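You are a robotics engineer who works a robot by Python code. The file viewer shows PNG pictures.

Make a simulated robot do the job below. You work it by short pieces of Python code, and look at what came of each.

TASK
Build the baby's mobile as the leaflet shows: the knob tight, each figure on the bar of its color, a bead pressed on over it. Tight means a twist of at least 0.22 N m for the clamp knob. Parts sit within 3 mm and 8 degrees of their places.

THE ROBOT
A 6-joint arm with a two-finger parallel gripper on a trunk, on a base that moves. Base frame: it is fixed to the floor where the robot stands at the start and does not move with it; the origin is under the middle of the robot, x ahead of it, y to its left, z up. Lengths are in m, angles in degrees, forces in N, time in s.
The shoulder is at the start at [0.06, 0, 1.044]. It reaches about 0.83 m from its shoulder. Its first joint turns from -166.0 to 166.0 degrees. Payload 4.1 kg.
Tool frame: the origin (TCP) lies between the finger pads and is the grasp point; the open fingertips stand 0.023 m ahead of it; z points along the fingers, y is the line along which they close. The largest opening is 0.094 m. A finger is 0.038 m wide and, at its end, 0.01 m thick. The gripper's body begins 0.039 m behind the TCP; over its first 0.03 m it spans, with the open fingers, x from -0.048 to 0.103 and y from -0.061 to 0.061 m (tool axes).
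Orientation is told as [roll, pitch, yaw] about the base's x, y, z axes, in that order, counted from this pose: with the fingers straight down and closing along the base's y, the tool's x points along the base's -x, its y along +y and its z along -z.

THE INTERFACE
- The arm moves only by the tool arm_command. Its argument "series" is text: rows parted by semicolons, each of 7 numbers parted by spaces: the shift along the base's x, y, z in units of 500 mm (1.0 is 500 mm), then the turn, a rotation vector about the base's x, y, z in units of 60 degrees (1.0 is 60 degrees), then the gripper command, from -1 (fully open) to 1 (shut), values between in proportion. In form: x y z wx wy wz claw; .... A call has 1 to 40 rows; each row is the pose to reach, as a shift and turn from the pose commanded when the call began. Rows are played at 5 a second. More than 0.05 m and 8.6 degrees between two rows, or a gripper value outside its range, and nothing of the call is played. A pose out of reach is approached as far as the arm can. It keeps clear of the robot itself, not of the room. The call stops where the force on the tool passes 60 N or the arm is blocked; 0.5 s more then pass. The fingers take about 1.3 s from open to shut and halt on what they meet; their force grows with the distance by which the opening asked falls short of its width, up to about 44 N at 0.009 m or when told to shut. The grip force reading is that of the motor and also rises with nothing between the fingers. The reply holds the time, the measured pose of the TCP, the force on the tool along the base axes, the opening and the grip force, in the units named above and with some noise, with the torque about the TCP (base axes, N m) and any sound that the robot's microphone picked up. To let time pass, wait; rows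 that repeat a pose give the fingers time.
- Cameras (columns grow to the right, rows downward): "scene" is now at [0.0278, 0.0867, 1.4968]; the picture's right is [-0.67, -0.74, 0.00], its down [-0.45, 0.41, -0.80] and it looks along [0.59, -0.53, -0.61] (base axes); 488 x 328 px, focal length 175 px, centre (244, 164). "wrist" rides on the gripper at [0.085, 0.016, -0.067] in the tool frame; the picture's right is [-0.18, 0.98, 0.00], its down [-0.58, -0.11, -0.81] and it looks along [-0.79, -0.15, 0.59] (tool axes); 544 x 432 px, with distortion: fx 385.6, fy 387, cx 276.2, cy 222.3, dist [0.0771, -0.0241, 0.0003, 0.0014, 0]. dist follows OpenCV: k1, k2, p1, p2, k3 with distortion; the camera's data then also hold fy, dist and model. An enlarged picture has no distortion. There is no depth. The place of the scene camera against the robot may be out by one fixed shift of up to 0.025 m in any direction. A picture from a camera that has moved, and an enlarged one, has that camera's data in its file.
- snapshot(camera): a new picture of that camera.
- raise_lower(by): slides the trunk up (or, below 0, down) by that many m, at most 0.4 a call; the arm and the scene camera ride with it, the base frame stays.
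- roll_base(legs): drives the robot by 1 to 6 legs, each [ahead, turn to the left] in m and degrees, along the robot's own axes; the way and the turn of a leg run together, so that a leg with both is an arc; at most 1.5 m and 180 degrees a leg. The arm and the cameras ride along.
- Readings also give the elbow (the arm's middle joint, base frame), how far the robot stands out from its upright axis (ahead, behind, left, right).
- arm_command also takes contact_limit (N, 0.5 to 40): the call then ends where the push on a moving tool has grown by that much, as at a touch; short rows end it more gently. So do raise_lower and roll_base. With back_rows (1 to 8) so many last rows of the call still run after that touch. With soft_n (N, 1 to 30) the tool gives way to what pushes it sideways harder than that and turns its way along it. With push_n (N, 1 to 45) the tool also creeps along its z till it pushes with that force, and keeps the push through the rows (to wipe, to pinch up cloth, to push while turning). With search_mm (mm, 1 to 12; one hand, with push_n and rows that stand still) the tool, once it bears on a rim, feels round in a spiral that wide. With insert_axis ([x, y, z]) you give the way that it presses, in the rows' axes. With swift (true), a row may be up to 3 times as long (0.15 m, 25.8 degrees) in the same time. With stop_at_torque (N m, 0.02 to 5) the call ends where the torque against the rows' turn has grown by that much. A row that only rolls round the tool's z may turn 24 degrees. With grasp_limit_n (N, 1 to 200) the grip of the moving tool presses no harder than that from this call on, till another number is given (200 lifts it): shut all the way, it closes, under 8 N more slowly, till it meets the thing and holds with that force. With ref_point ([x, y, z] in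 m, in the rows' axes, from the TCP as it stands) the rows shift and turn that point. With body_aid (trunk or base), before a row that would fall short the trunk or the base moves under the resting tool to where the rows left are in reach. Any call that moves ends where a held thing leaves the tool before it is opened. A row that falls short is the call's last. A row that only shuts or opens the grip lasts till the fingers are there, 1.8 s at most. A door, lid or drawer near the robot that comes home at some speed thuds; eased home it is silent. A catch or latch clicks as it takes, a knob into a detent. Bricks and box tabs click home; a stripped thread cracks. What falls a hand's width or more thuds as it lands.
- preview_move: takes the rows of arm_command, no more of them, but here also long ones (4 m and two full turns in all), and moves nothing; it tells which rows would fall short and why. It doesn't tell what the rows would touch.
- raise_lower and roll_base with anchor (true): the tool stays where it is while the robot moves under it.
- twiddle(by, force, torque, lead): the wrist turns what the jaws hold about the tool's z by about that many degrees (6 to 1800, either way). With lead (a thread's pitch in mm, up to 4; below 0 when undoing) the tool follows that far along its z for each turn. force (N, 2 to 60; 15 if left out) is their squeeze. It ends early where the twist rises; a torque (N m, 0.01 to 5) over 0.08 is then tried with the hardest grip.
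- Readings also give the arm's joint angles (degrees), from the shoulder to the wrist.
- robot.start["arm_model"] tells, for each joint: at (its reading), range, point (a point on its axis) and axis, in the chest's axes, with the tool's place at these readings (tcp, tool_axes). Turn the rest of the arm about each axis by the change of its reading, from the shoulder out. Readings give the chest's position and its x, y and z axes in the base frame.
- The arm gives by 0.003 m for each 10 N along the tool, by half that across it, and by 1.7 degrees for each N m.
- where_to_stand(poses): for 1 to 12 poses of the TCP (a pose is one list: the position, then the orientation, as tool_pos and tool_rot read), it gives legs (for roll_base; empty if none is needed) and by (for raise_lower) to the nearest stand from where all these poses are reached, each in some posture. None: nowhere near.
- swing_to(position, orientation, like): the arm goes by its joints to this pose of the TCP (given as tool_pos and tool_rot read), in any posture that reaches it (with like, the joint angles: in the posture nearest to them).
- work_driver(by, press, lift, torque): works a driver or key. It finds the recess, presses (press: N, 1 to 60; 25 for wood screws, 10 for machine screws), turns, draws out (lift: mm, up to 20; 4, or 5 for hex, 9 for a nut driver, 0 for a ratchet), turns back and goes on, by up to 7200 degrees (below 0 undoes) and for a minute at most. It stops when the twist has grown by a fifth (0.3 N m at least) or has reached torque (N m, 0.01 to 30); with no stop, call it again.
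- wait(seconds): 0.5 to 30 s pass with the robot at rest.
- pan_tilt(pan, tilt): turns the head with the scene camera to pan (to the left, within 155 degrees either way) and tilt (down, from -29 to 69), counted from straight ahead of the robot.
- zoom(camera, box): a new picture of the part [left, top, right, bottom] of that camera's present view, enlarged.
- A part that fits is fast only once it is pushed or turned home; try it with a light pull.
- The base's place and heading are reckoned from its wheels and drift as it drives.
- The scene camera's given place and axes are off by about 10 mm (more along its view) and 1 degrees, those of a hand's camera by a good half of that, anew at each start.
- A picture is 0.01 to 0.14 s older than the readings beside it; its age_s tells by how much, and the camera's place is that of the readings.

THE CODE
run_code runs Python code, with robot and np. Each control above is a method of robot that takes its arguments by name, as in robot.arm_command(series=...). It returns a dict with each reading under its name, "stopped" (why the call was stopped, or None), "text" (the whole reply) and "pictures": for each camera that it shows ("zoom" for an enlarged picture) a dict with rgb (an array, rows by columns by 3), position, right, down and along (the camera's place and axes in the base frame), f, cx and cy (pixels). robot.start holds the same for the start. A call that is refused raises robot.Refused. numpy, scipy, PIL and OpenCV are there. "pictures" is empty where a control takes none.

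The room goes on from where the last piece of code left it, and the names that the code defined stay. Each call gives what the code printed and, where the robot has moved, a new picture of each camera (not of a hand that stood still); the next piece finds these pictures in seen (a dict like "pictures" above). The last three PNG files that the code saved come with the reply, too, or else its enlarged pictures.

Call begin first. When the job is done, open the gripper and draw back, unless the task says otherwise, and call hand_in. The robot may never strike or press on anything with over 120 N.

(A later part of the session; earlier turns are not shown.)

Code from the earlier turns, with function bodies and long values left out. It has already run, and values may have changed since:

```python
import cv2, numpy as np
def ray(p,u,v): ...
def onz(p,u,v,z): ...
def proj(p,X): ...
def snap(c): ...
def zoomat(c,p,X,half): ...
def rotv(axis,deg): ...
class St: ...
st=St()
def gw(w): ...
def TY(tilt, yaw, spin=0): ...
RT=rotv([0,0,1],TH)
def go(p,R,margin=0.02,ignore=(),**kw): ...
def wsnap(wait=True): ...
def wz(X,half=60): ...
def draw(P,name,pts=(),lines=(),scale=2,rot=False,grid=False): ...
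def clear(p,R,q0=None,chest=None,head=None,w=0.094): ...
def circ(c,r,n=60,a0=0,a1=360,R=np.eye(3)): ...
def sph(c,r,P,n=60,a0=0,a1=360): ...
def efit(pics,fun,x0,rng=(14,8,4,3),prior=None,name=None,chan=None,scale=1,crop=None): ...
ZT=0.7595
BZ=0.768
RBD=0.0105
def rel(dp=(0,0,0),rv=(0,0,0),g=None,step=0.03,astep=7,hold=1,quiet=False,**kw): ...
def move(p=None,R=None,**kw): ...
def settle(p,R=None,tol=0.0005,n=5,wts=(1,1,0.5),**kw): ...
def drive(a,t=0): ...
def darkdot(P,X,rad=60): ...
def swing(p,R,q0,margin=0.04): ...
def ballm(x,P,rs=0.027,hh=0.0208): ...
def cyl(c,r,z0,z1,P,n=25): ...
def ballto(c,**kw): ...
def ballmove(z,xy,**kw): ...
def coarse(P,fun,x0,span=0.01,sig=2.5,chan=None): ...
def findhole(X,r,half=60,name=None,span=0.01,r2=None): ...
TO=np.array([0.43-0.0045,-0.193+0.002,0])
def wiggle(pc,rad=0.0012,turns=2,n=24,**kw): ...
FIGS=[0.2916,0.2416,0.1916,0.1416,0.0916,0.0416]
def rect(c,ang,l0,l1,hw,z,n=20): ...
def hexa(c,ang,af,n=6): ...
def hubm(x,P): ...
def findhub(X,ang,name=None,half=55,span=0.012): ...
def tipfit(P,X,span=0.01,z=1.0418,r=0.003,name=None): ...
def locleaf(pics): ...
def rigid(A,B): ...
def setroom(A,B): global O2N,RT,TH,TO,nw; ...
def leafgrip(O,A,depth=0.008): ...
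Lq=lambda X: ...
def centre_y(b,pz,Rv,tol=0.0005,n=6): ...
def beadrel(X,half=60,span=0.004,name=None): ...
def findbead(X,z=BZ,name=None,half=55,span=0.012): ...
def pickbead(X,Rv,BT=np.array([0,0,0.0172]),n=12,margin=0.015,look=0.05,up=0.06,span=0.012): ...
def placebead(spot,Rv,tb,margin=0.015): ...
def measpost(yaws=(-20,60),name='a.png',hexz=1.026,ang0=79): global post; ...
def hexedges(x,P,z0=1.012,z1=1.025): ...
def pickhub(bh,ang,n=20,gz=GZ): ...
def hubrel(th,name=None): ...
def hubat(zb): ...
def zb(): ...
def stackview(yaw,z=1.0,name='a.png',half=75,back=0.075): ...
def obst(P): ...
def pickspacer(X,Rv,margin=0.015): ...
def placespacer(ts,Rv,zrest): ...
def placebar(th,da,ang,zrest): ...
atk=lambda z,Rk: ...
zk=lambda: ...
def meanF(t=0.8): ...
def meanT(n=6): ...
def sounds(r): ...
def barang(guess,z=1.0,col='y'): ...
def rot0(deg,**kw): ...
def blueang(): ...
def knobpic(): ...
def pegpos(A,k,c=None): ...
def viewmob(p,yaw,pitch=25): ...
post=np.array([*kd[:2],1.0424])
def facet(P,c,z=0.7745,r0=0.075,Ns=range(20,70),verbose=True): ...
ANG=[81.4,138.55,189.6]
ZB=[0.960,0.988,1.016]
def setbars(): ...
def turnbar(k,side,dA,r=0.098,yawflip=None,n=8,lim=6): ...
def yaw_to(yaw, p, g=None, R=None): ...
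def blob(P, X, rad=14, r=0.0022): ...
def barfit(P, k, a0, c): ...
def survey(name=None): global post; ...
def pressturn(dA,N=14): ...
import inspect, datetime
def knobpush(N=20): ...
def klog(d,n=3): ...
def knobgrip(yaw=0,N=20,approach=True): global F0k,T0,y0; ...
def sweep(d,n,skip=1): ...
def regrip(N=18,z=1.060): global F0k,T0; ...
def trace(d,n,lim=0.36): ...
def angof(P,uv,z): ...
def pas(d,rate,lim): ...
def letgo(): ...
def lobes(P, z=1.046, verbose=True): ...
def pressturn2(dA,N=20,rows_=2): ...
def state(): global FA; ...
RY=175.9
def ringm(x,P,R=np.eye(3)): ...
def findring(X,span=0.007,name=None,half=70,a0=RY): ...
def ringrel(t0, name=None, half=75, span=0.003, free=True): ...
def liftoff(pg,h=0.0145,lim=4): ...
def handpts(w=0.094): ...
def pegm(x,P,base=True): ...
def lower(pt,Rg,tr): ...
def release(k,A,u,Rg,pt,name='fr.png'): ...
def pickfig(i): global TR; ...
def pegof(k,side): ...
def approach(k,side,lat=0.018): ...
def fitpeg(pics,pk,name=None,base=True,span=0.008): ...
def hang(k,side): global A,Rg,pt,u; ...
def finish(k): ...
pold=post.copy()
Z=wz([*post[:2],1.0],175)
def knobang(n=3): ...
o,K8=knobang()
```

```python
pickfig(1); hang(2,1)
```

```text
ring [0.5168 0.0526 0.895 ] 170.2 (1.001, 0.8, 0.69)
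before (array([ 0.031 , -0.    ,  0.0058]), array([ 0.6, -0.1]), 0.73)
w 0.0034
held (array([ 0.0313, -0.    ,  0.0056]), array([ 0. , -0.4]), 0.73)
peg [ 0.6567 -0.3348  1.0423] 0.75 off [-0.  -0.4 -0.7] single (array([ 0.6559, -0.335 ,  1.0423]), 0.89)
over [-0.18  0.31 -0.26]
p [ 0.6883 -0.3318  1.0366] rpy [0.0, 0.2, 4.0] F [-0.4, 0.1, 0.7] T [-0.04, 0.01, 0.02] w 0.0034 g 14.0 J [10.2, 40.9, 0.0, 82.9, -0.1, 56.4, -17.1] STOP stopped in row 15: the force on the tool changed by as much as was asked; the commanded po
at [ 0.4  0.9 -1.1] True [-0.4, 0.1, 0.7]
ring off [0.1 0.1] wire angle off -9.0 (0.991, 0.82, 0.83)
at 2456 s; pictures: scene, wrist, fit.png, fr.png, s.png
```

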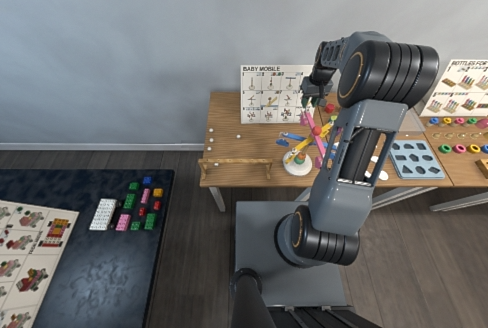

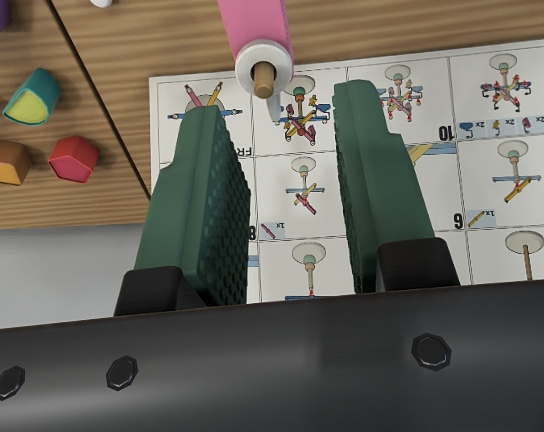

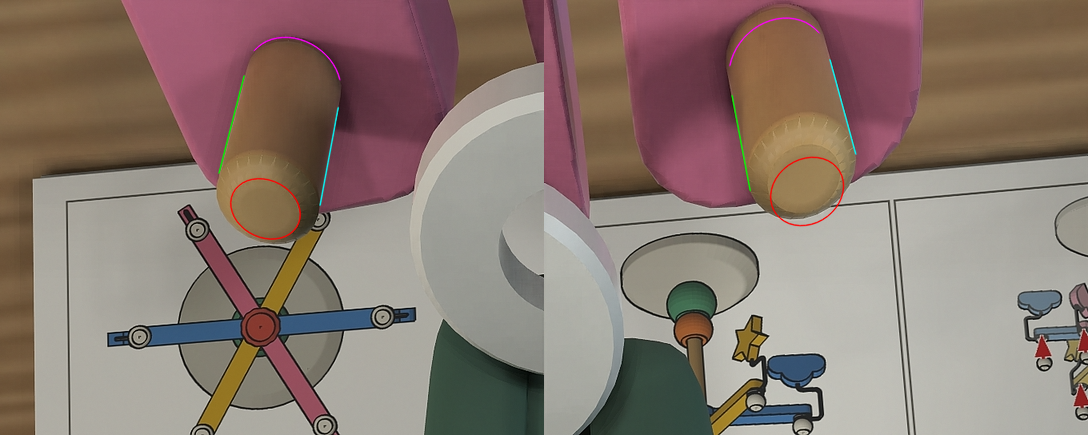

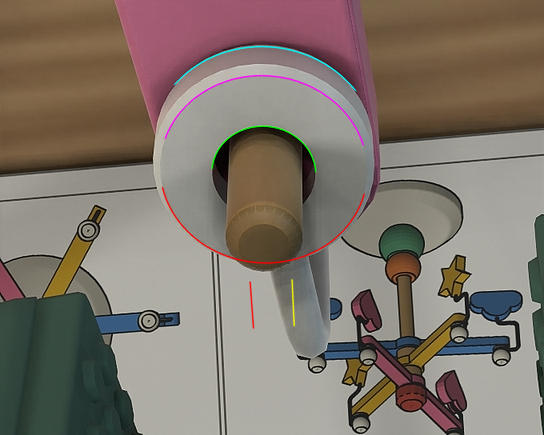

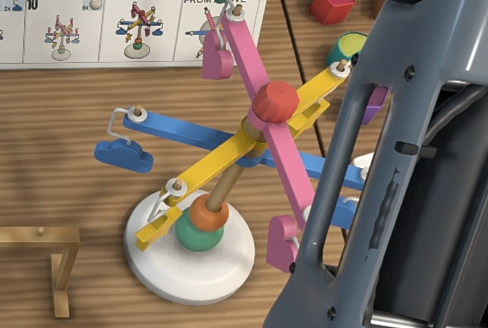

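```python
go([*st.c[:2],1.14],st.cR,quiet=True,margin=0.005)
X=np.array([0.731,-0.0485+0.006,BZ]); Rv=TY(0,10)
go([0.70,-0.06,1.10],Rv,quiet=True)
go(X+[0,0,0.07],Rv,quiet=True,g=gw(0.036))
X,r_,q=findbead(X); P=wz(X+[0,0,0.005],40); d=onz(P,*darkdot(P,X+[0,0,0.0082]),0.7762)-X; print(X,r_,q,(d*1000).round(1)); draw(P,'b.png',scale=1)
tb=pickbead(X,Rv,n=25)
wsnap(); P=wz(st.p+st.R@tb,45); draw(P,'b2.png',scale=1)
```

```text
[ 0.7301 -0.0436  0.768 ] 0.01053 1.0 [-0.2  0.   8.2]
bead [ 0.7301 -0.0443  0.768 ] 0.01053 1.0
before [ 0.0013 -0.0002  0.0166] 1.0 held [0.0013 0.     0.0166] 0.86 w 0.0197
at 2471 s; pictures: scene, wrist, b.png, b2.png
```

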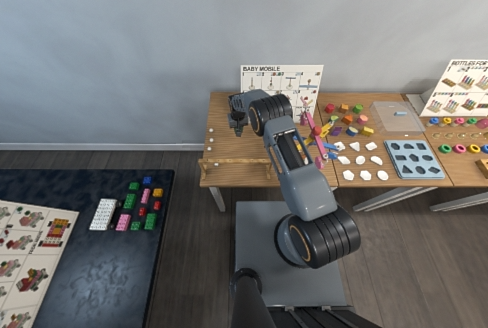

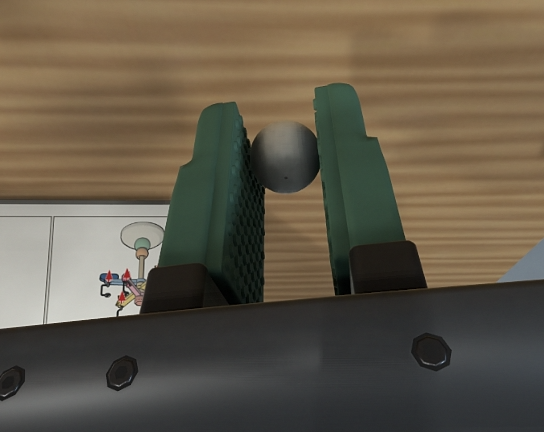

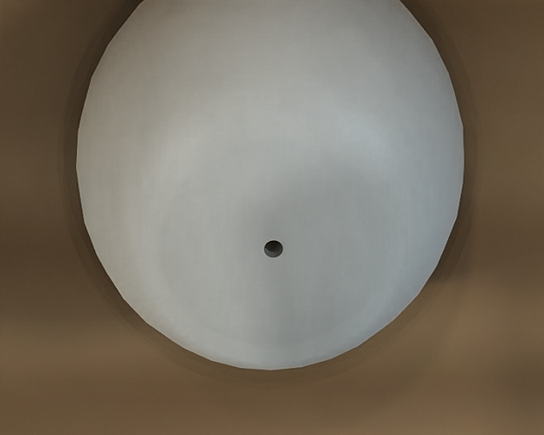

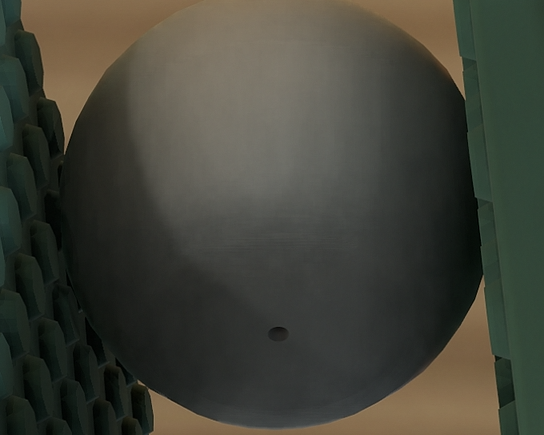

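```python
def beadstate(name=None):
    t,q=beadrel(st.p+st.R@TB); P=wz(st.W['tp']+st.W['tR']@t,45); c=P['tp']+P['tR']@t
    o,d=ray(P,*darkdot(P,c-0.0082*P['tR'][:,2],60)); b=d@(c-o); h=0.0082**2-(np.linalg.norm(c-o)**2-b*b); Xd=o+d*(b-np.sqrt(max(h,0))); ax=P['tR'].T@(Xd-c)/0.0082
    if name: draw(P,name,pts=[Xd,c],scale=1)
    return t,q,np.degrees(np.arcsin(ax[:2])).round(1)
TB=tb.copy()
def overpeg(k,side,yaw,h=0.012):
    A,u,pk=pegof(k,side); pk[2]=ZB[k]+0.026; Rg=TY(0,yaw); p=pk+[0,0,0.0085+h]-Rg@TB
    if st.p[2]<1.13: go([*st.c[:2],1.135],st.cR,quiet=True,margin=0.004)
    yaw_to(yaw,[*p[:2],1.135]); go(p+[0,0,0.01],Rg,quiet=True,margin=0.006,step=0.015); settle(p,Rg)
    return A,u,pk,Rg
A,u,pk,Rg=overpeg(1,0,ANG[1]-180)
print(beadstate('bs.png'))
wsnap(); Zp=wz(pk+[0,0,0.004],60)
pt,q=fitpeg([Zp],pk,'fit.png',base=False,span=0.005); print(pt,q,((pt-pk)*1000).round(1))
```

```text
(array([0.0014, 0.    , 0.0165]), 0.84, array([2.8, 0. ]))
[ 0.482  -0.2469  1.0132] 0.62 [-3.4  3.7 -0.8]
at 2481 s; pictures: scene, wrist, bs.png, fit.png
```

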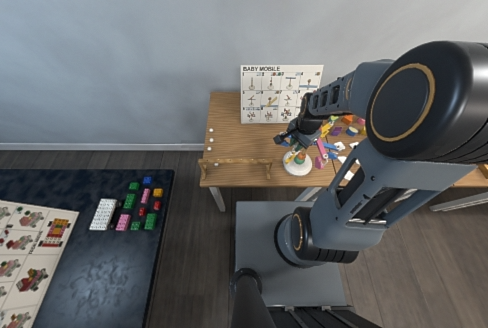

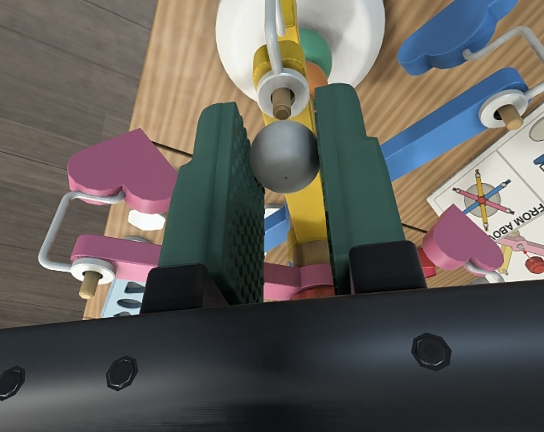

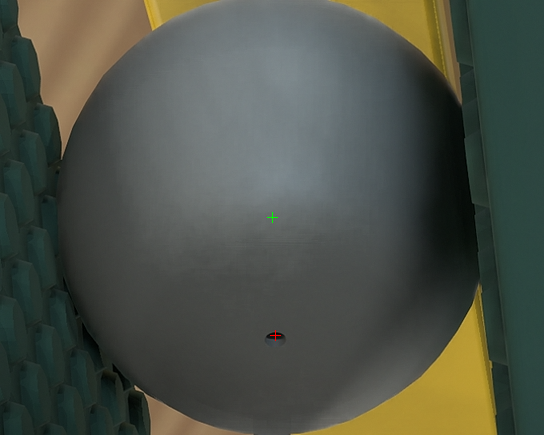

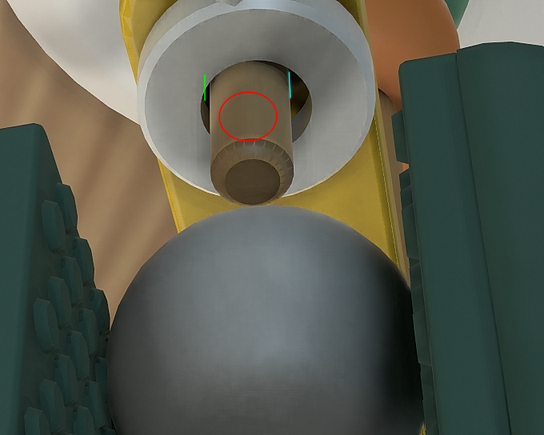

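```python
def pegm2(c,P,s=1.0):
    c=np.array(c); d=np.array(P['position'])-c; a=np.degrees(np.arctan2(d[1],d[0])); n=rotv([0,0,1],a+90)[:,0]
    t=np.linspace(0.002,0.008,20)[:,None]*[0,0,-1]
    return [circ(c,0.002*s,36)]+[c+t+sg*0.003*s*n for sg in (1,-1)]+[circ(c-[0,0,0.001],0.003*s,20,a+95,a+140),circ(c-[0,0,0.001],0.003*s,20,a-140,a-95),circ(c-[0,0,0.001],0.003*s,20,a-70,a+70)]
def fitpeg2(P,pk,name=None,span=0.003):
    f=lambda x,P:pegm2([x[0],x[1],pk[2]],P,x[2])
    x,q=efit([P],f,coarse(P,f,[pk[0],pk[1],1.0],span),rng=(8,5,3,3),prior=[1,1,0.02],name=name); return np.array([x[0],x[1],pk[2]]),q,round(float(x[2]),3)
pt,q,s=fitpeg2(Zp,pk,'fit.png'); print(pt,q,s,((pt-pk)*1000).round(1))
```

```text
[ 0.4843 -0.2513  1.014 ] 0.94 0.993 [-1.2 -0.7  0. ]
at 2481 s; pictures: fit.png
```

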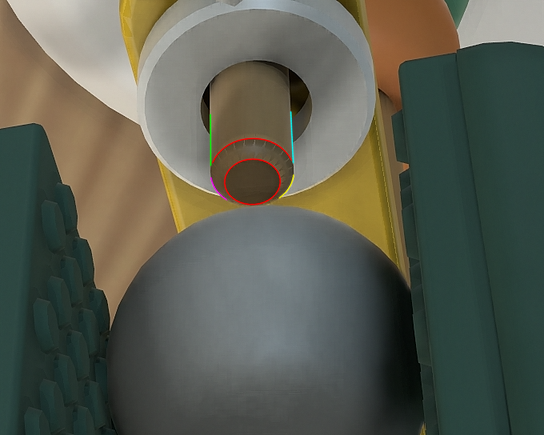

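```python
tb,q,ax=beadstate(); print(tb,q,ax); TB=tb
p0=pt+[0,0,0.0085]-Rg@TB     # bead's underside level with the peg's top
move(p0+[0,0,0.002],Rg,quiet=True,step=0.004); print(settle(p0+[0,0,0.0015],Rg,tol=0.0004,n=8))
F0=meanF(1.5)
r=move(p0+[0,0,-0.011],Rg,step=0.0007,contact_limit=2.5,quiet=True); print(((st.p-p0)*1000).round(1),(meanF()-F0).round(1),sounds(r))
wsnap(); Zp=wz(pt,60); draw(Zp,'p.png',lines=pegm2(pt,Zp),scale=2)
```

```text
[0.0014 0.     0.0165] 0.84 [2.8 0.1]
[-0.33 -0.21 -0.12]
p [ 0.4846 -0.2533  1.0291] rpy [0.1, 0.0, -55.8] F [0.3, -1.7, 1.1] T [-0.05, 0.0, -0.01] w 0.0197 g 23.5 J [4.9, 10.4, 0.0, 134.2, 0.2, 35.4, 47.8] STOP stopped in row 19: the force on the tool changed by as much as was asked; the commanded po
   >> heard: snap
[-0.5 -0.8 -9.9] [ 1.2 -0.6  2. ] ['heard: snap']
at 2492 s; pictures: scene, wrist, p.png
```

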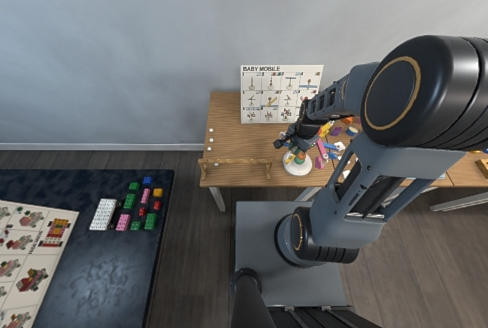

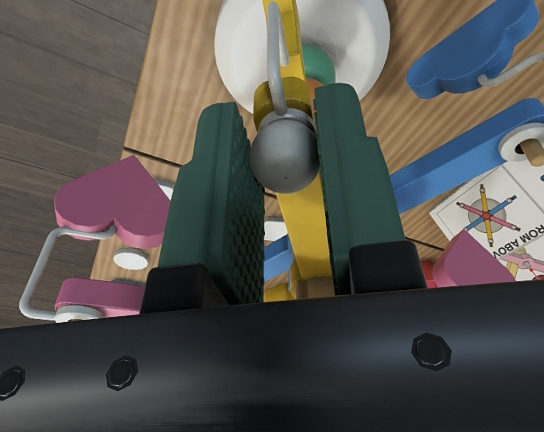

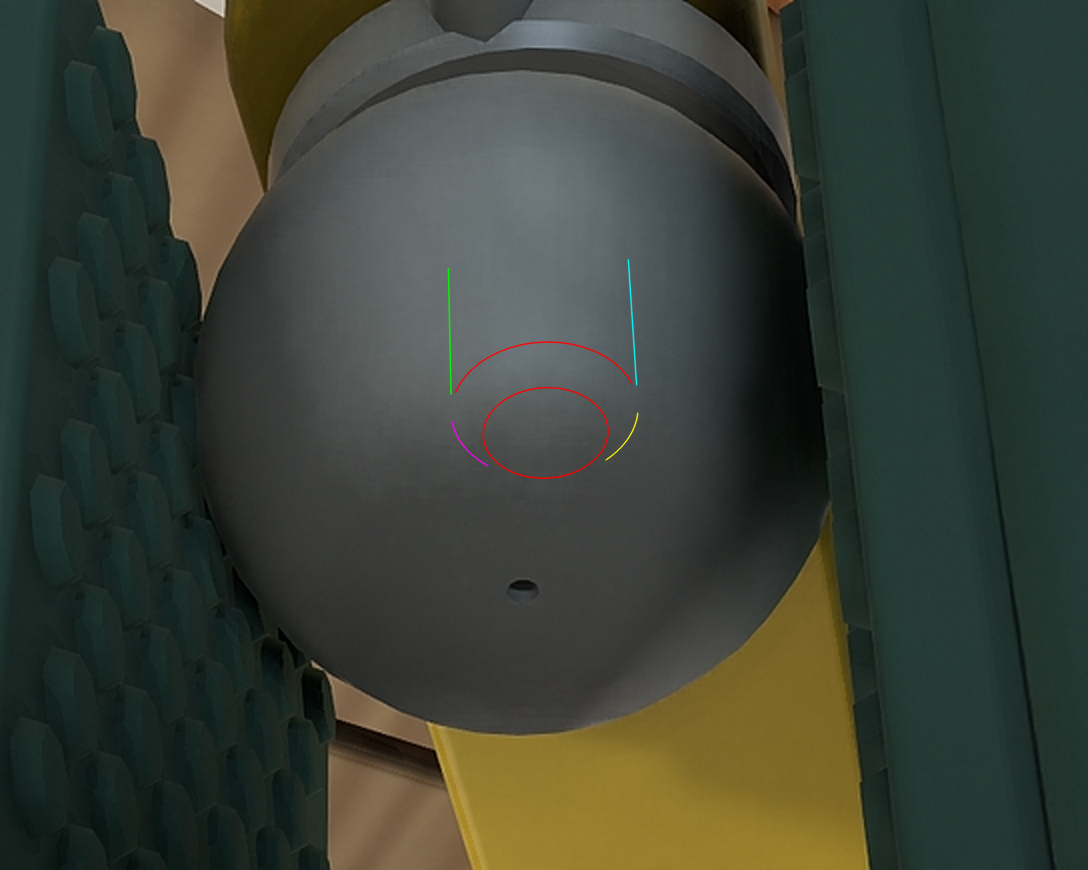

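```python
r=rel([0,0,-0.004],step=0.0005,contact_limit=5,quiet=True); print('press',((st.p-p0)*1000).round(1),sounds(r))
r=rel([0,0,0.004],step=0.0005,contact_limit=2.0,quiet=True); print('pull',((st.p-p0)*1000).round(1),sounds(r),(meanF()-F0).round(1))
print(beadstate())
```

```text
p [ 0.4843 -0.2531  1.0287] rpy [0.0, 0.1, -55.8] F [0.2, -0.2, 1.7] T [0.01, 0.01, 0.0] w 0.0197 g 23.6 J [4.9, 10.5, 0.0, 134.2, 0.3, 35.4, 47.7] STOP stopped in row 5: the force on the tool changed by as much as was asked; the commanded pos
press [ -0.7  -0.6 -10.3] []
p [ 0.4846 -0.2531  1.0296] rpy [0.0, 0.1, -55.8] F [0.4, -1.1, 0.0] T [-0.02, 0.02, 0.02] w 0.0197 g 24.1 J [4.9, 10.4, 0.0, 134.1, 0.3, 35.6, 47.6] STOP stopped in row 4: the force on the tool changed by as much as was asked; the commanded pos
pull [-0.5 -0.6 -9.4] [] [ 0.4 -0.2  0.4]
(array([0.0014, 0.0001, 0.0165]), 0.79, array([3.2, 0.1]))
at 2496 s; pictures: scene, wrist, 3015_zoom.png, 3016_zoom.png
```

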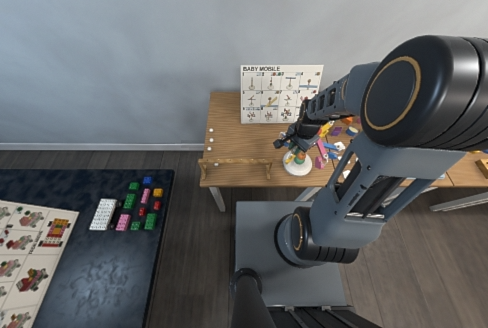

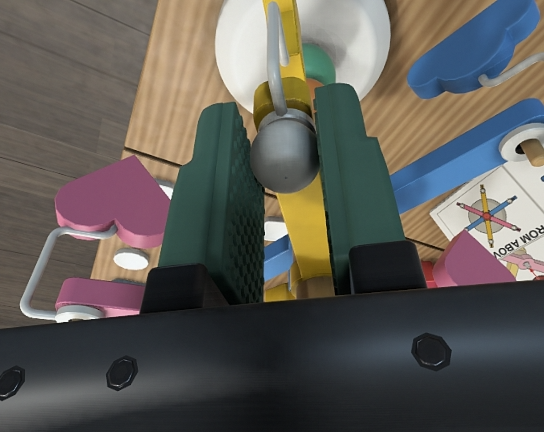

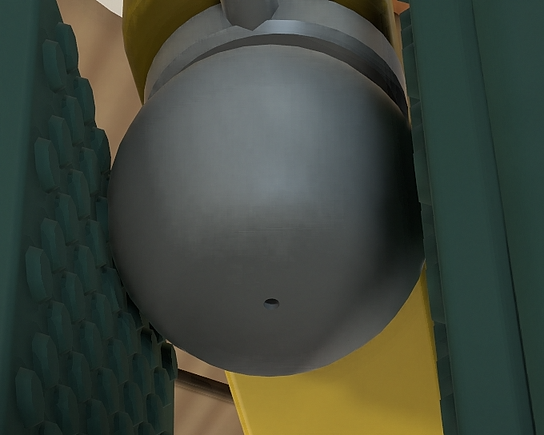

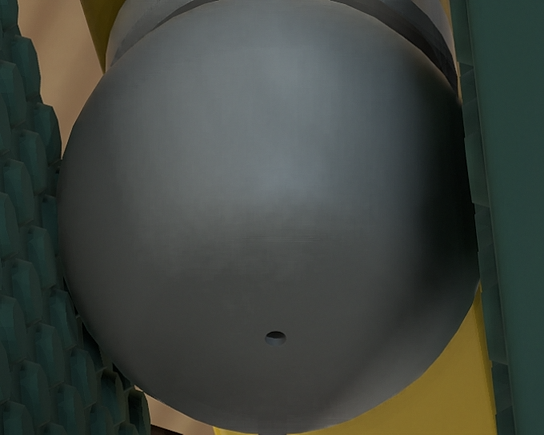

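```python
BEADS={}
_obst3=obst
def obst(P):
    d=_obst3(P)
    for X in BEADS.values(): d['bars']=np.minimum(d['bars'],np.linalg.norm(P-X,axis=1)-0.0105)
    return d
def beadrelease(k,side):
    rel(g=gw(0.034),hold=4,quiet=True); r=rel([0,0,0.03],step=0.005,contact_limit=3,quiet=True); assert not r['stopped']
    c=pt+[0,0,-0.0015]; wsnap(); P=wz(c+0.006*u,70); f=lambda x,P:[sph(x,RBD,P)]
    x,q=efit([P],f,coarse(P,f,c,0.003),rng=(10,6,4,3),prior=[.002,.002,.002],name='bd.png'); print('bead centre - peg top',((x-pt)*1000).round(1),q); BEADS[(k,side)]=x
    go([*st.c[:2],1.135],st.cR,quiet=True,margin=0.002)
    S=snap('scene'); draw(zoomat('scene',S,[*post[:2],0.95],55),'s.png',scale=1)
beadrelease(1,0)
```

```text
bead centre - peg top [-0.2 -1.  -1.3] 1.0
at 2501 s; pictures: scene, wrist, bd.png, s.png
```

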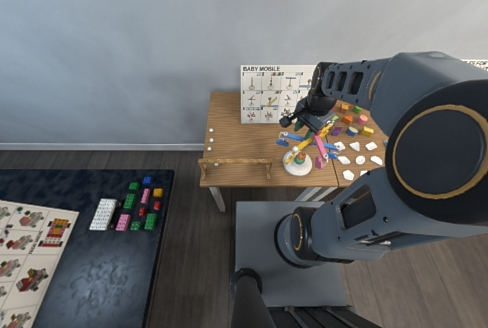

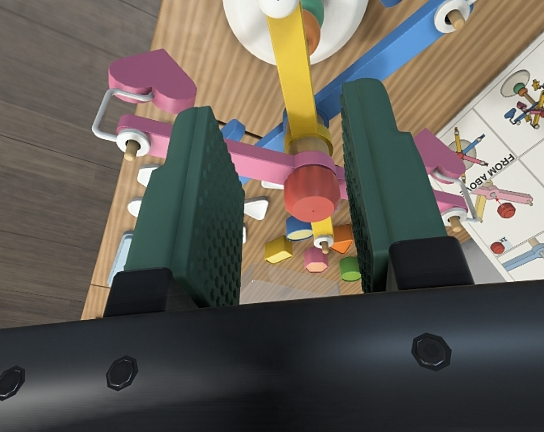

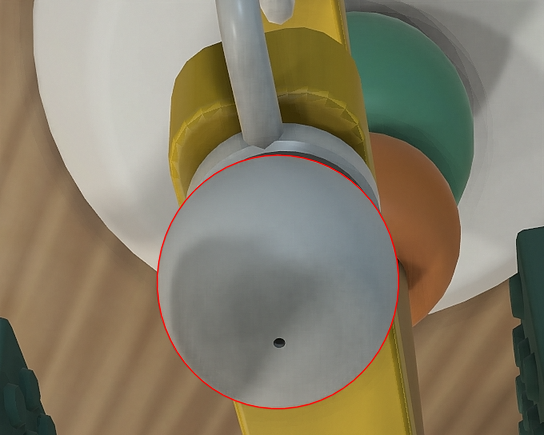

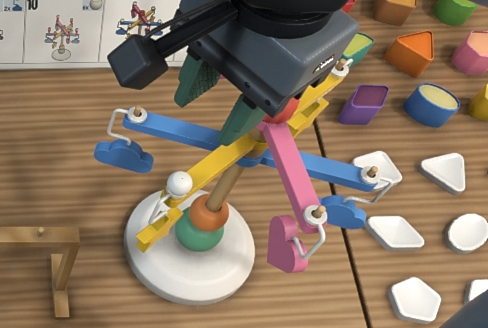

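```python
def fetch(Xb,yaw,via=1.135):
    global TB
    X=np.array([Xb[0],Xb[1],BZ]); Rv=TY(0,yaw); sh=np.array(st.r['chest position'][:2])+[0.06,0]; d=X[:2]-sh; Xv=sh+d*min(1,0.54/np.linalg.norm(d))
    yaw_to(yaw,[*Xv,via]); go(X+[0,0,0.07],Rv,quiet=True,g=gw(0.036),margin=0.012)
    X,r_,q=findbead(X); P=wz(X+[0,0,0.003],50); d=onz(P,*darkdot(P,X+[0,0,0.0082]),0.7762)-X; print('found',X,r_,q,'dot',(d*1000).round(1)); assert np.linalg.norm(d[:2])<0.001
    TB=pickbead(X,Rv,n=25,margin=0.012); go([*Xv,via],Rv,quiet=True,margin=0.012); print('in hand',beadstate())
def putbead(k,side,yaw):
    global A,u,pk,Rg,pt,TB,p0
    A,u,pk,Rg=overpeg(k,side,yaw,h=0.013)
    tb,q,ax=beadstate(); print(tb,q,ax); TB=tb; assert np.abs(ax).max()<6
    wsnap(); Zp=wz(pk+[0,0,0.004],60); pt,q,s=fitpeg2(Zp,pk,'fit.png'); print('peg',pt,q,s,((pt-pk)*1000).round(1)); assert q>0.7 and abs(s-1)<0.025
    pushbead(k,side)
def pushbead(k,side):
    global p0
    p0=pt+[0,0,0.0085]-Rg@TB
    move(p0+[0,0,0.002],Rg,quiet=True,step=0.004); print(settle(p0+[0,0,0.0015],Rg,tol=0.0004,n=8))
    snd=[]
    r=move(p0+[0,0,-0.0115],Rg,step=0.0007,contact_limit=2.5,quiet=True); snd+=sounds(r); print('down',((st.p-p0)*1000).round(1),snd)
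    assert st.p[2]-p0[2]<-0.006
    r=move([*st.p[:2],p0[2]-0.0135],Rg,step=0.0005,contact_limit=5,quiet=True); snd+=sounds(r); print('press',((st.p-p0)*1000).round(1),snd); zb=st.p[2]
    assert any('snap' in s for s in snd) and st.p[2]-p0[2]<-0.009
    r=rel([0,0,0.004],step=0.0005,contact_limit=2.0,quiet=True); print('pull',((st.p-p0)*1000).round(1),sounds(r)); assert r['stopped'] and st.p[2]-zb<0.002
    beadrelease(k,side)
fetch((0.6565,0.118),25); putbead(2,0,ANG[2]-180)
```

```text
Traceback (most recent call last):
  File "code185", line 25, in <module>
    fetch((0.6565,0.118),25); putbead(2,0,ANG[2]-180)
    ~~~~~^^^^^^^^^^^^^^^^^^^
  File "code185", line 5, in fetch
    yaw_to(yaw,[*Xv,via]); go(X+[0,0,0.07],Rv,quiet=True,g=gw(0.036),margin=0.012)
                           ~~^^^^^^^^^^^^^^^^^^^^^^^^^^^^^^^^^^^^^^^^^^^^^^^^^^^^^
  File "code23", line 45, in go
    if min(m.values())<margin or E>0.004: raise Exception('path: %s ik %s q %s'%(m,E,q))
                                          ^^^^^^^^^^^^^^^^^^^^^^^^^^^^^^^^^^^^^^^^^^^^^^
Exception: path: {'table': 0.056, 'wall': 0.424, 'board': 0.219, 'plate': 0.223, 'gusset': 0.281, 'post': 0.288, 'foot': 0.346, 'rack': 0.011, 'figs': 8.94, 'bars': 0.206} ik 0 q [-37.   73.5   0.   58.1   0.   48.3   9. ]
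at 2504 s; pictures: scene, wrist
```

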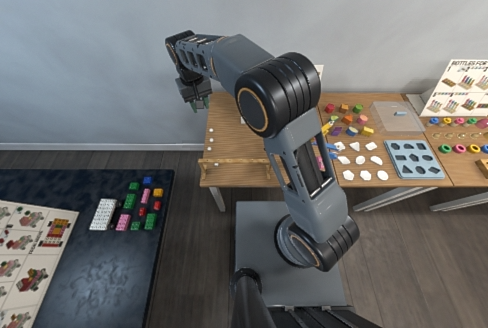

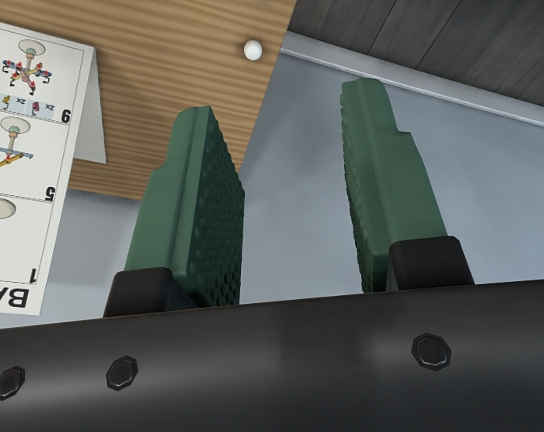

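```python
def fetch(Xb,yaw,via=1.135):
    global TB
    X=np.array([Xb[0],Xb[1],BZ]); Rv=TY(0,yaw); sh=np.array(st.r['chest position'][:2])+[0.06,0]; d=X[:2]-sh; Xv=sh+d*min(1,0.56/np.linalg.norm(d))
    yaw_to(yaw,[*Xv,via]); go(X+[0,0,0.19],Rv,quiet=True,g=gw(0.036),margin=0.015); go(X+[0,0,0.07],Rv,quiet=True,margin=0.015)
    X,r_,q=findbead(X); P=wz(X+[0,0,0.003],50); d=onz(P,*darkdot(P,X+[0,0,0.0082]),0.7762)-X; print('found',X,r_,q,'dot',(d*1000).round(1)); assert np.linalg.norm(d[:2])<0.001
    TB=pickbead(X,Rv,n=25,margin=0.015); go(X+[0,0,0.19],Rv,quiet=True,margin=0.015); go([*Xv,via],Rv,quiet=True,margin=0.012); print('in hand',beadstate())
fetch((0.6565,0.118),-35); putbead(2,0,ANG[2]-180)
```

```text
found [0.6556 0.1174 0.768 ] 0.01052 1.0 dot [-0.1  0.1  8.2]
bead [0.656  0.1176 0.768 ] 0.01054 1.0
before [-0.0002  0.0001  0.0176] 1.0 held [-0.0005  0.      0.0175] 0.87 w 0.0197
in hand (array([-0.0004,  0.    ,  0.0173]), 0.84, array([2.8, 0.7]))
[-0.0006  0.      0.0175] 0.89 [ 2.6 -0.2]
peg [ 0.4367 -0.3514  1.042 ] 0.96 0.987 [-0.5 -2.2  0. ]
[0.1  0.04 0.59]
p [ 0.4366 -0.3502  1.0572] rpy [0.2, -0.2, 3.5] F [0.7, -0.6, 1.7] T [-0.04, 0.0, -0.03] w 0.0197 g 26.3 J [24.9, 3.5, 0.0, 136.3, 0.2, 40.2, -31.6] STOP stopped in row 20: the force on the tool changed by as much as was asked; the commanded po
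   >> heard: snap
down [  0.5   1.2 -10.8] ['heard: snap']
p [ 0.4366 -0.3501  1.0571] rpy [0.2, -0.2, 3.5] F [0.8, -0.3, 2.2] T [-0.02, -0.02, 0.01] w 0.0197 g 25.5 J [24.9, 3.5, 0.0, 136.3, 0.2, 40.2, -31.6] STOP stopped in row 6: the force on the tool changed by as much as was asked; the commanded pos
press [  0.5   1.3 -10.9] ['heard: snap']
p [ 0.4365 -0.35    1.0572] rpy [0.2, -0.2, 3.5] F [1.3, -0.2, 0.2] T [-0.03, 0.0, 0.01] w 0.0197 g 25.5 J [24.9, 3.5, 0.0, 136.3, 0.2, 40.3, -31.5] STOP stopped in row 4: the force on the tool changed by as much as was asked; the commanded pos
pull [  0.4   1.4 -10.8] []
bead centre - peg top [ 0.8  0.8 -1.7] 0.97
at 2545 s; pictures: scene, wrist, fit.png, bd.png, s.png
```

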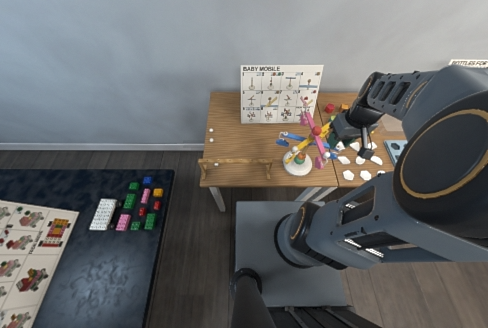

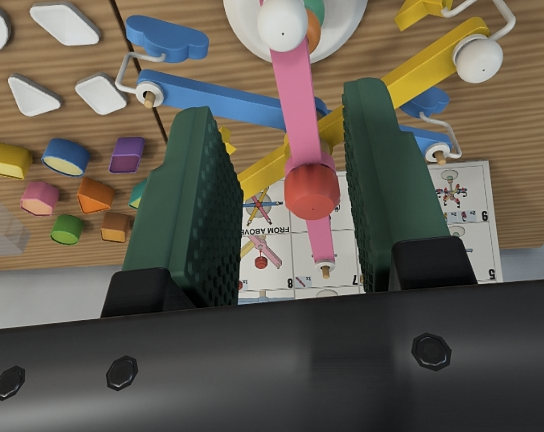

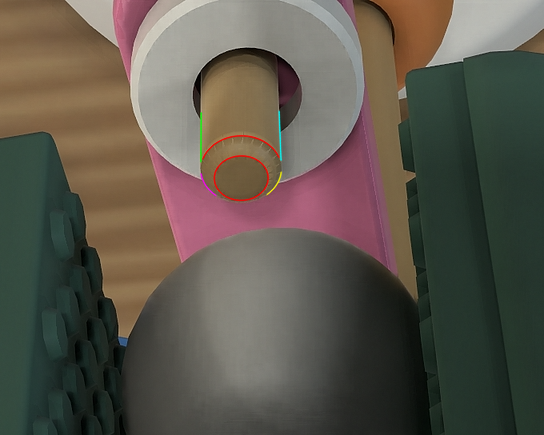

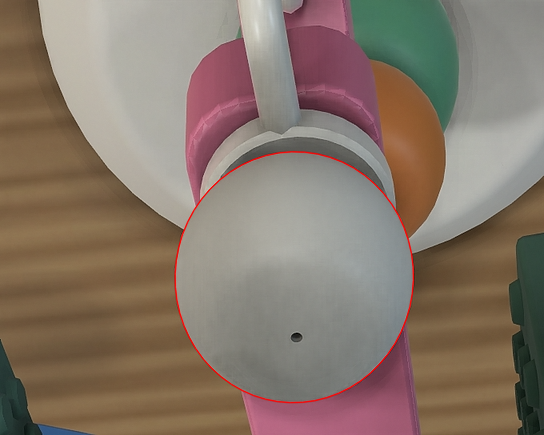

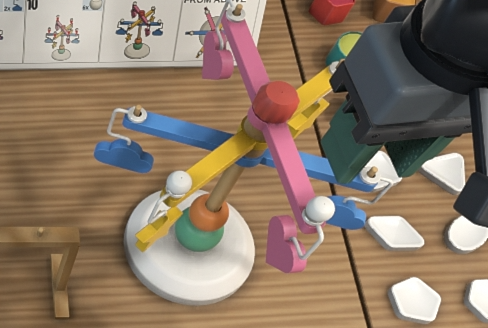

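```python
print('model pegs',[(TO+RT@[0.0754,y,0])[:2].round(4) for y in FIGS])
Rv=TY(0,RY)
yaw_to(RY,[0.585,0.08,1.135],g=gw(0.036)); go([0.60,0.08,0.96],Rv,quiet=True)
W=wsnap(); X3,r_,q=findbead(np.array([0.564,0.08,BZ]),span=0.015,name='b.png',half=45) if proj(W,[0.564,0.08,BZ])[0][1]>10 else (None,0,0); print(X3,r_,q,proj(W,[0.564,0.08,BZ]))
rp=np.array([0.5194,0.1021,0.901]); draw(W,'w.png',pts=[rp,np.array([0.5168,0.0526,0.901])],scale=2)
```

```text
model pegs [array([0.5258, 0.1008]), array([0.5221, 0.051 ]), array([0.5185, 0.0011]), array([ 0.5149, -0.0488]), array([ 0.5113, -0.0986]), array([ 0.5077, -0.1485])]
None 0 0 [[290.3306  -0.6829]]
at 2554 s; pictures: scene, wrist, w.png
```

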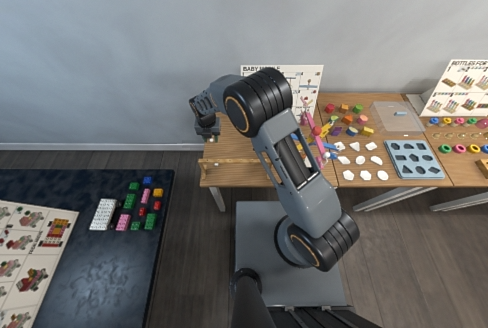

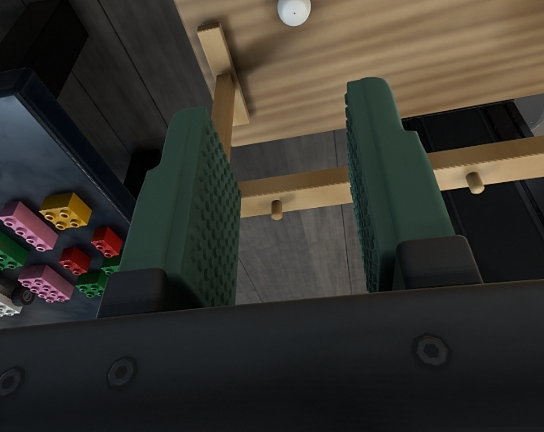

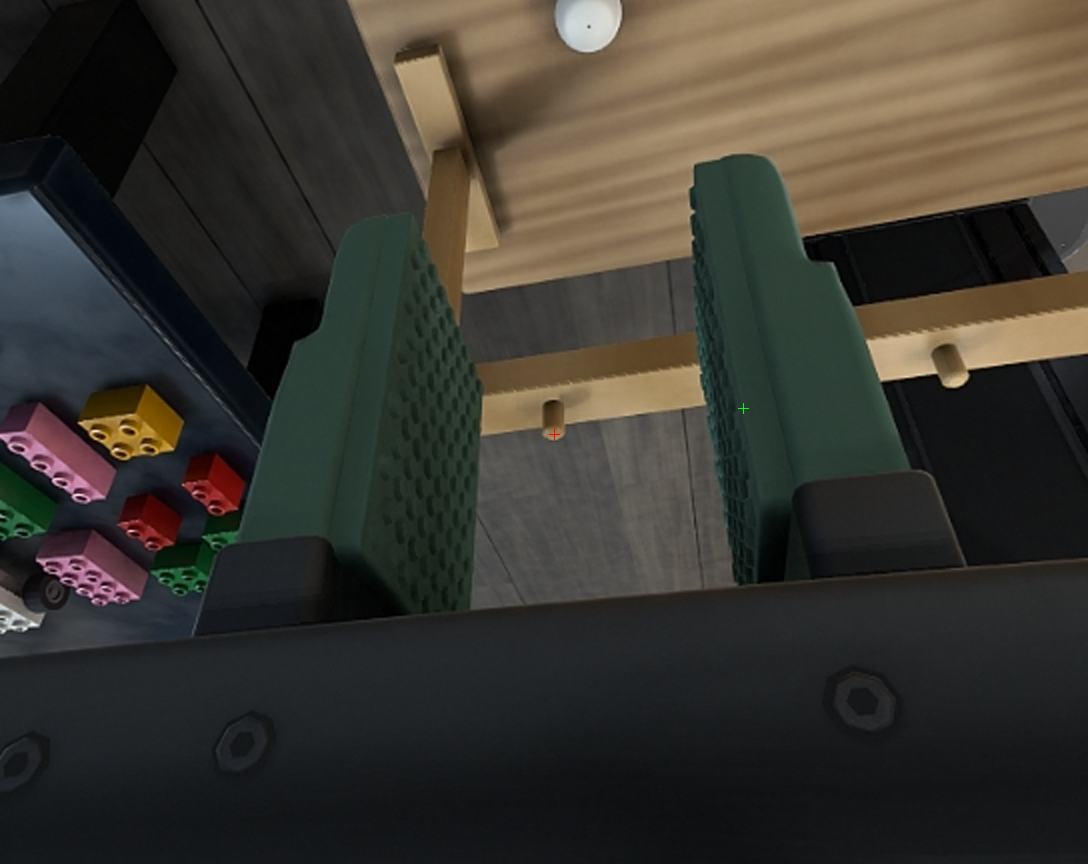

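```python
TO_old=TO.copy(); TO=TO+np.array([-0.0055,0.0012,0])
go([0.615,0.08,0.96],Rv,quiet=True); go([0.615,0.08,0.83],Rv,quiet=True,margin=0.015)
X3,r_,q=findbead(np.array([0.559,0.08,BZ]),span=0.012,name='b.png',half=45); print(X3,r_,q)
for tl in (0,4):
    Rt=TY(tl,RY); 
    for bx in (-0.013,-0.015):
        BT=np.array([bx,0,0.0172 if tl==0 else 0.0192]); p=X3-Rt@BT; print(tl,bx,p.round(4),clear(p,Rt,w=0.036))
S=snap('scene'); draw(zoomat('scene',S,[0.56,0.08,0.87],40),'s.png',scale=2)
```

```text
[0.56   0.0795 0.768 ] 0.01049 1.0
0 -0.013 [0.5729 0.0786 0.7852] (array([ -38.6,   68. ,    0. ,   83.7,    0. ,   28.3, -140.3]), 0.0, {'table': 0.003, 'wall': 0.447, 'board': 0.197, 'plate': 0.198, 'gusset': 0.249, 'post': 0.302, 'foot': 0.292, 'rack': 0.006, 'figs': 8.94, 'bars': 0.223})
0 -0.015 [0.5749 0.0784 0.7852] (array([ -38.5,   68.1,    0. ,   83.3,    0. ,   28.5, -140.4]), 0.0, {'table': 0.003, 'wall': 0.445, 'board': 0.196, 'plate': 0.197, 'gusset': 0.247, 'post': 0.302, 'foot': 0.292, 'rack': 0.006, 'figs': 8.94, 'bars': 0.223})
4 -0.013 [0.5742 0.0785 0.7862] (array([ -37.7,   69.1,    0. ,   80.8,    4.6,   33.4, -145.1]), 0.0, {'table': 0.002, 'wall': 0.44, 'board': 0.191, 'plate': 0.192, 'gusset': 0.244, 'post': 0.298, 'foot': 0.292, 'rack': 0.004, 'figs': 8.94, 'bars': 0.219})
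4 -0.015 [0.5762 0.0783 0.7861] (array([ -37.5,   69.3,    0. ,   80.3,    4.5,   33.6, -145.2]), 0.0, {'table': 0.002, 'wall': 0.438, 'board': 0.19, 'plate': 0.191, 'gusset': 0.242, 'post': 0.297, 'foot': 0.292, 'rack': 0.006, 'figs': 8.94, 'bars': 0.218})
at 2556 s; pictures: scene, wrist, b.png, s.png
```

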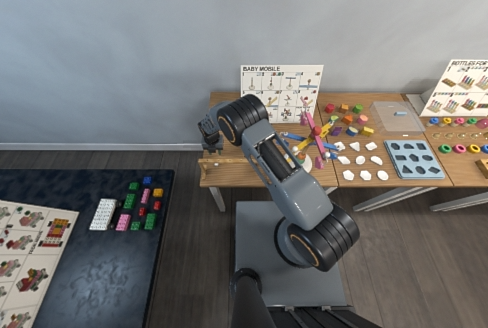

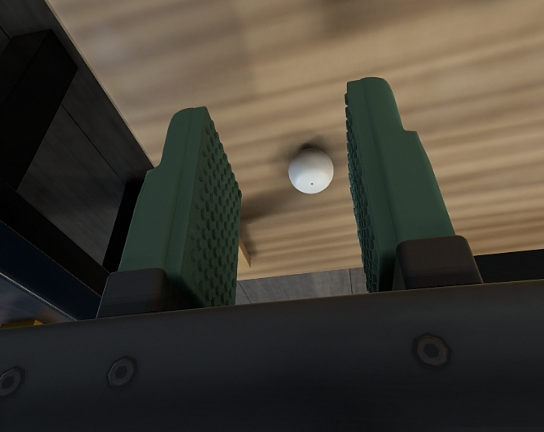

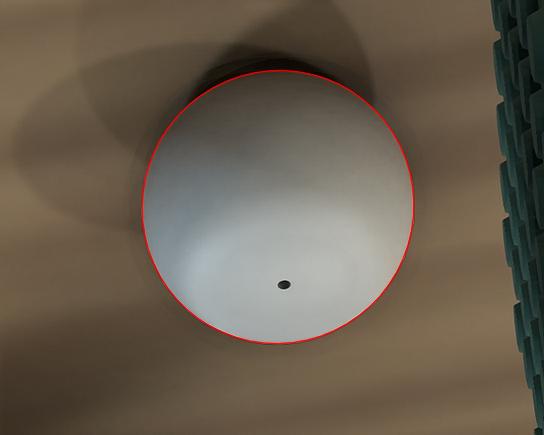

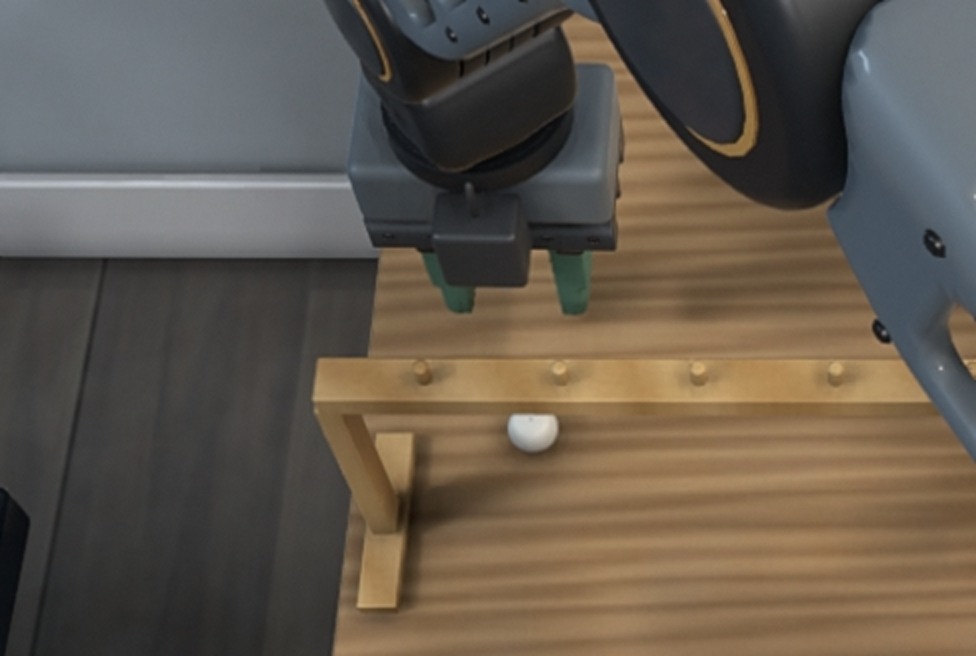

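```python
Rv=TY(0,176.5); BT=np.array([-0.0125,0,0.0172]); pg=X3-Rv@BT; ex=Rv[:,0]
go(pg+0.035*ex+[0,0,0.02],Rv,quiet=True,margin=0.008,g=gw(0.034),hold=2); r=move(pg+0.035*ex,Rv,step=0.003,contact_limit=3,quiet=True); assert not r['stopped']; print(settle(pg+0.035*ex,Rv))
r=move(pg+0.012*ex,Rv,step=0.002,contact_limit=2); 
S=snap('scene'); draw(zoomat('scene',S,[0.55,0.08,0.87],28),'s.png',scale=2)
print(beadrel(X3))
```

```text
[-0.46  0.65 -0.32]
p [0.5843 0.0778 0.7855] rpy [-0.1, 0.0, 176.4] F [-0.1, -0.3, 0.5] T [-0.01, 0.02, -0.03] w 0.0334 g 0.0 J [-37.8, 69.0, 0.0, 81.2, 0.1, 29.7, -141.7] 
(array([-0.0245,  0.0004,  0.0173]), 1.0)
at 2565 s; pictures: scene, wrist, s.png
```

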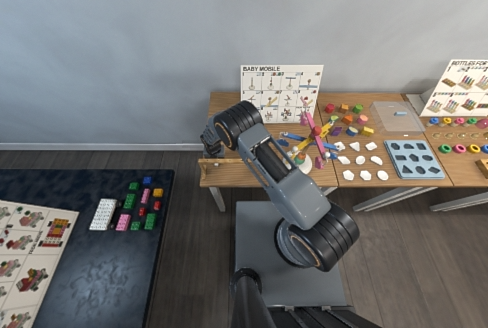

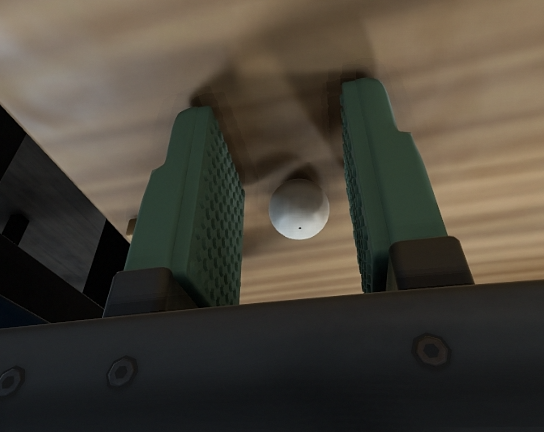

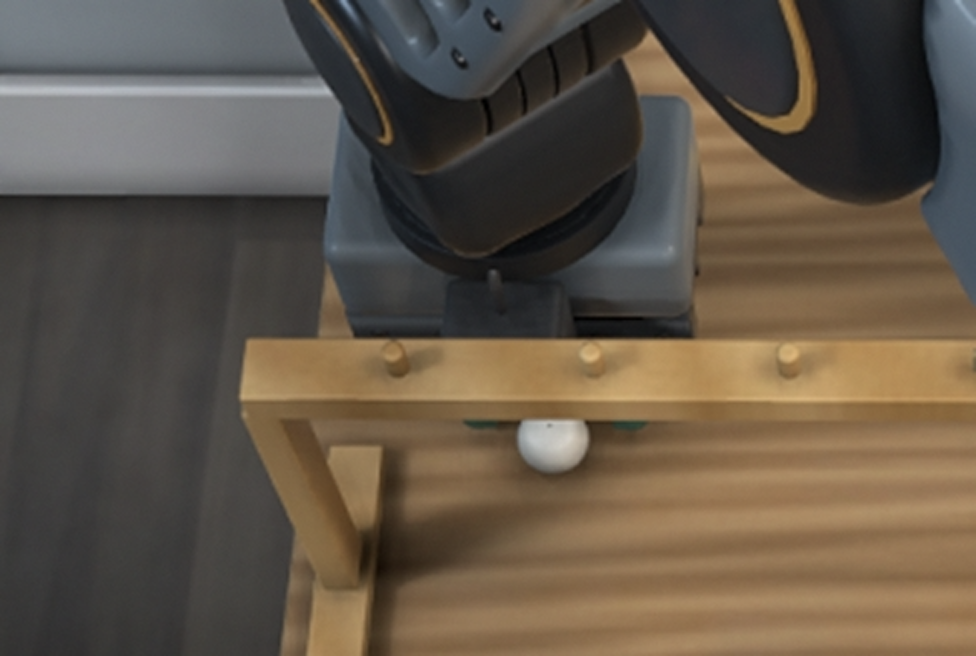

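```python
Rt=TY(5,176.5); BT=np.array([-0.013,0,0.0188]); pg=X3-Rt@BT
print('lowest corner above table',((pg+Rt@[0.019,0,0.023])[2]-ZT).round(4),Rt[:,2].round(3))
r=move(pg+0.012*ex+[0,0,0.002],Rt,step=0.002,astep=1,contact_limit=2); assert not r['stopped']
r=move(pg,Rt,step=0.0012,contact_limit=2)
S=snap('scene'); draw(zoomat('scene',S,[0.55,0.08,0.87],28),'s.png',scale=2)
print(beadrel(X3))
```

```text
lowest corner above table 0.0015 [-0.087  0.005 -0.996]
p [0.5861 0.0773 0.788 ] rpy [0.0, -4.8, 176.5] F [0.2, -0.2, 0.5] T [0.02, 0.01, 0.0] w 0.0334 g 0.1 J [-36.7, 70.3, 0.0, 77.4, 5.0, 36.3, -146.9] 
p [0.5741 0.0795 0.784 ] rpy [0.0, -4.8, 176.5] F [0.2, 0.1, 0.7] T [0.01, 0.02, 0.02] w 0.0334 g 0.1 J [-37.6, 69.9, 0.0, 79.5, 5.3, 34.6, -146.3] 
(array([-0.0137,  0.0016,  0.0179]), 0.92)
at 2570 s; pictures: scene, wrist, s.png
```

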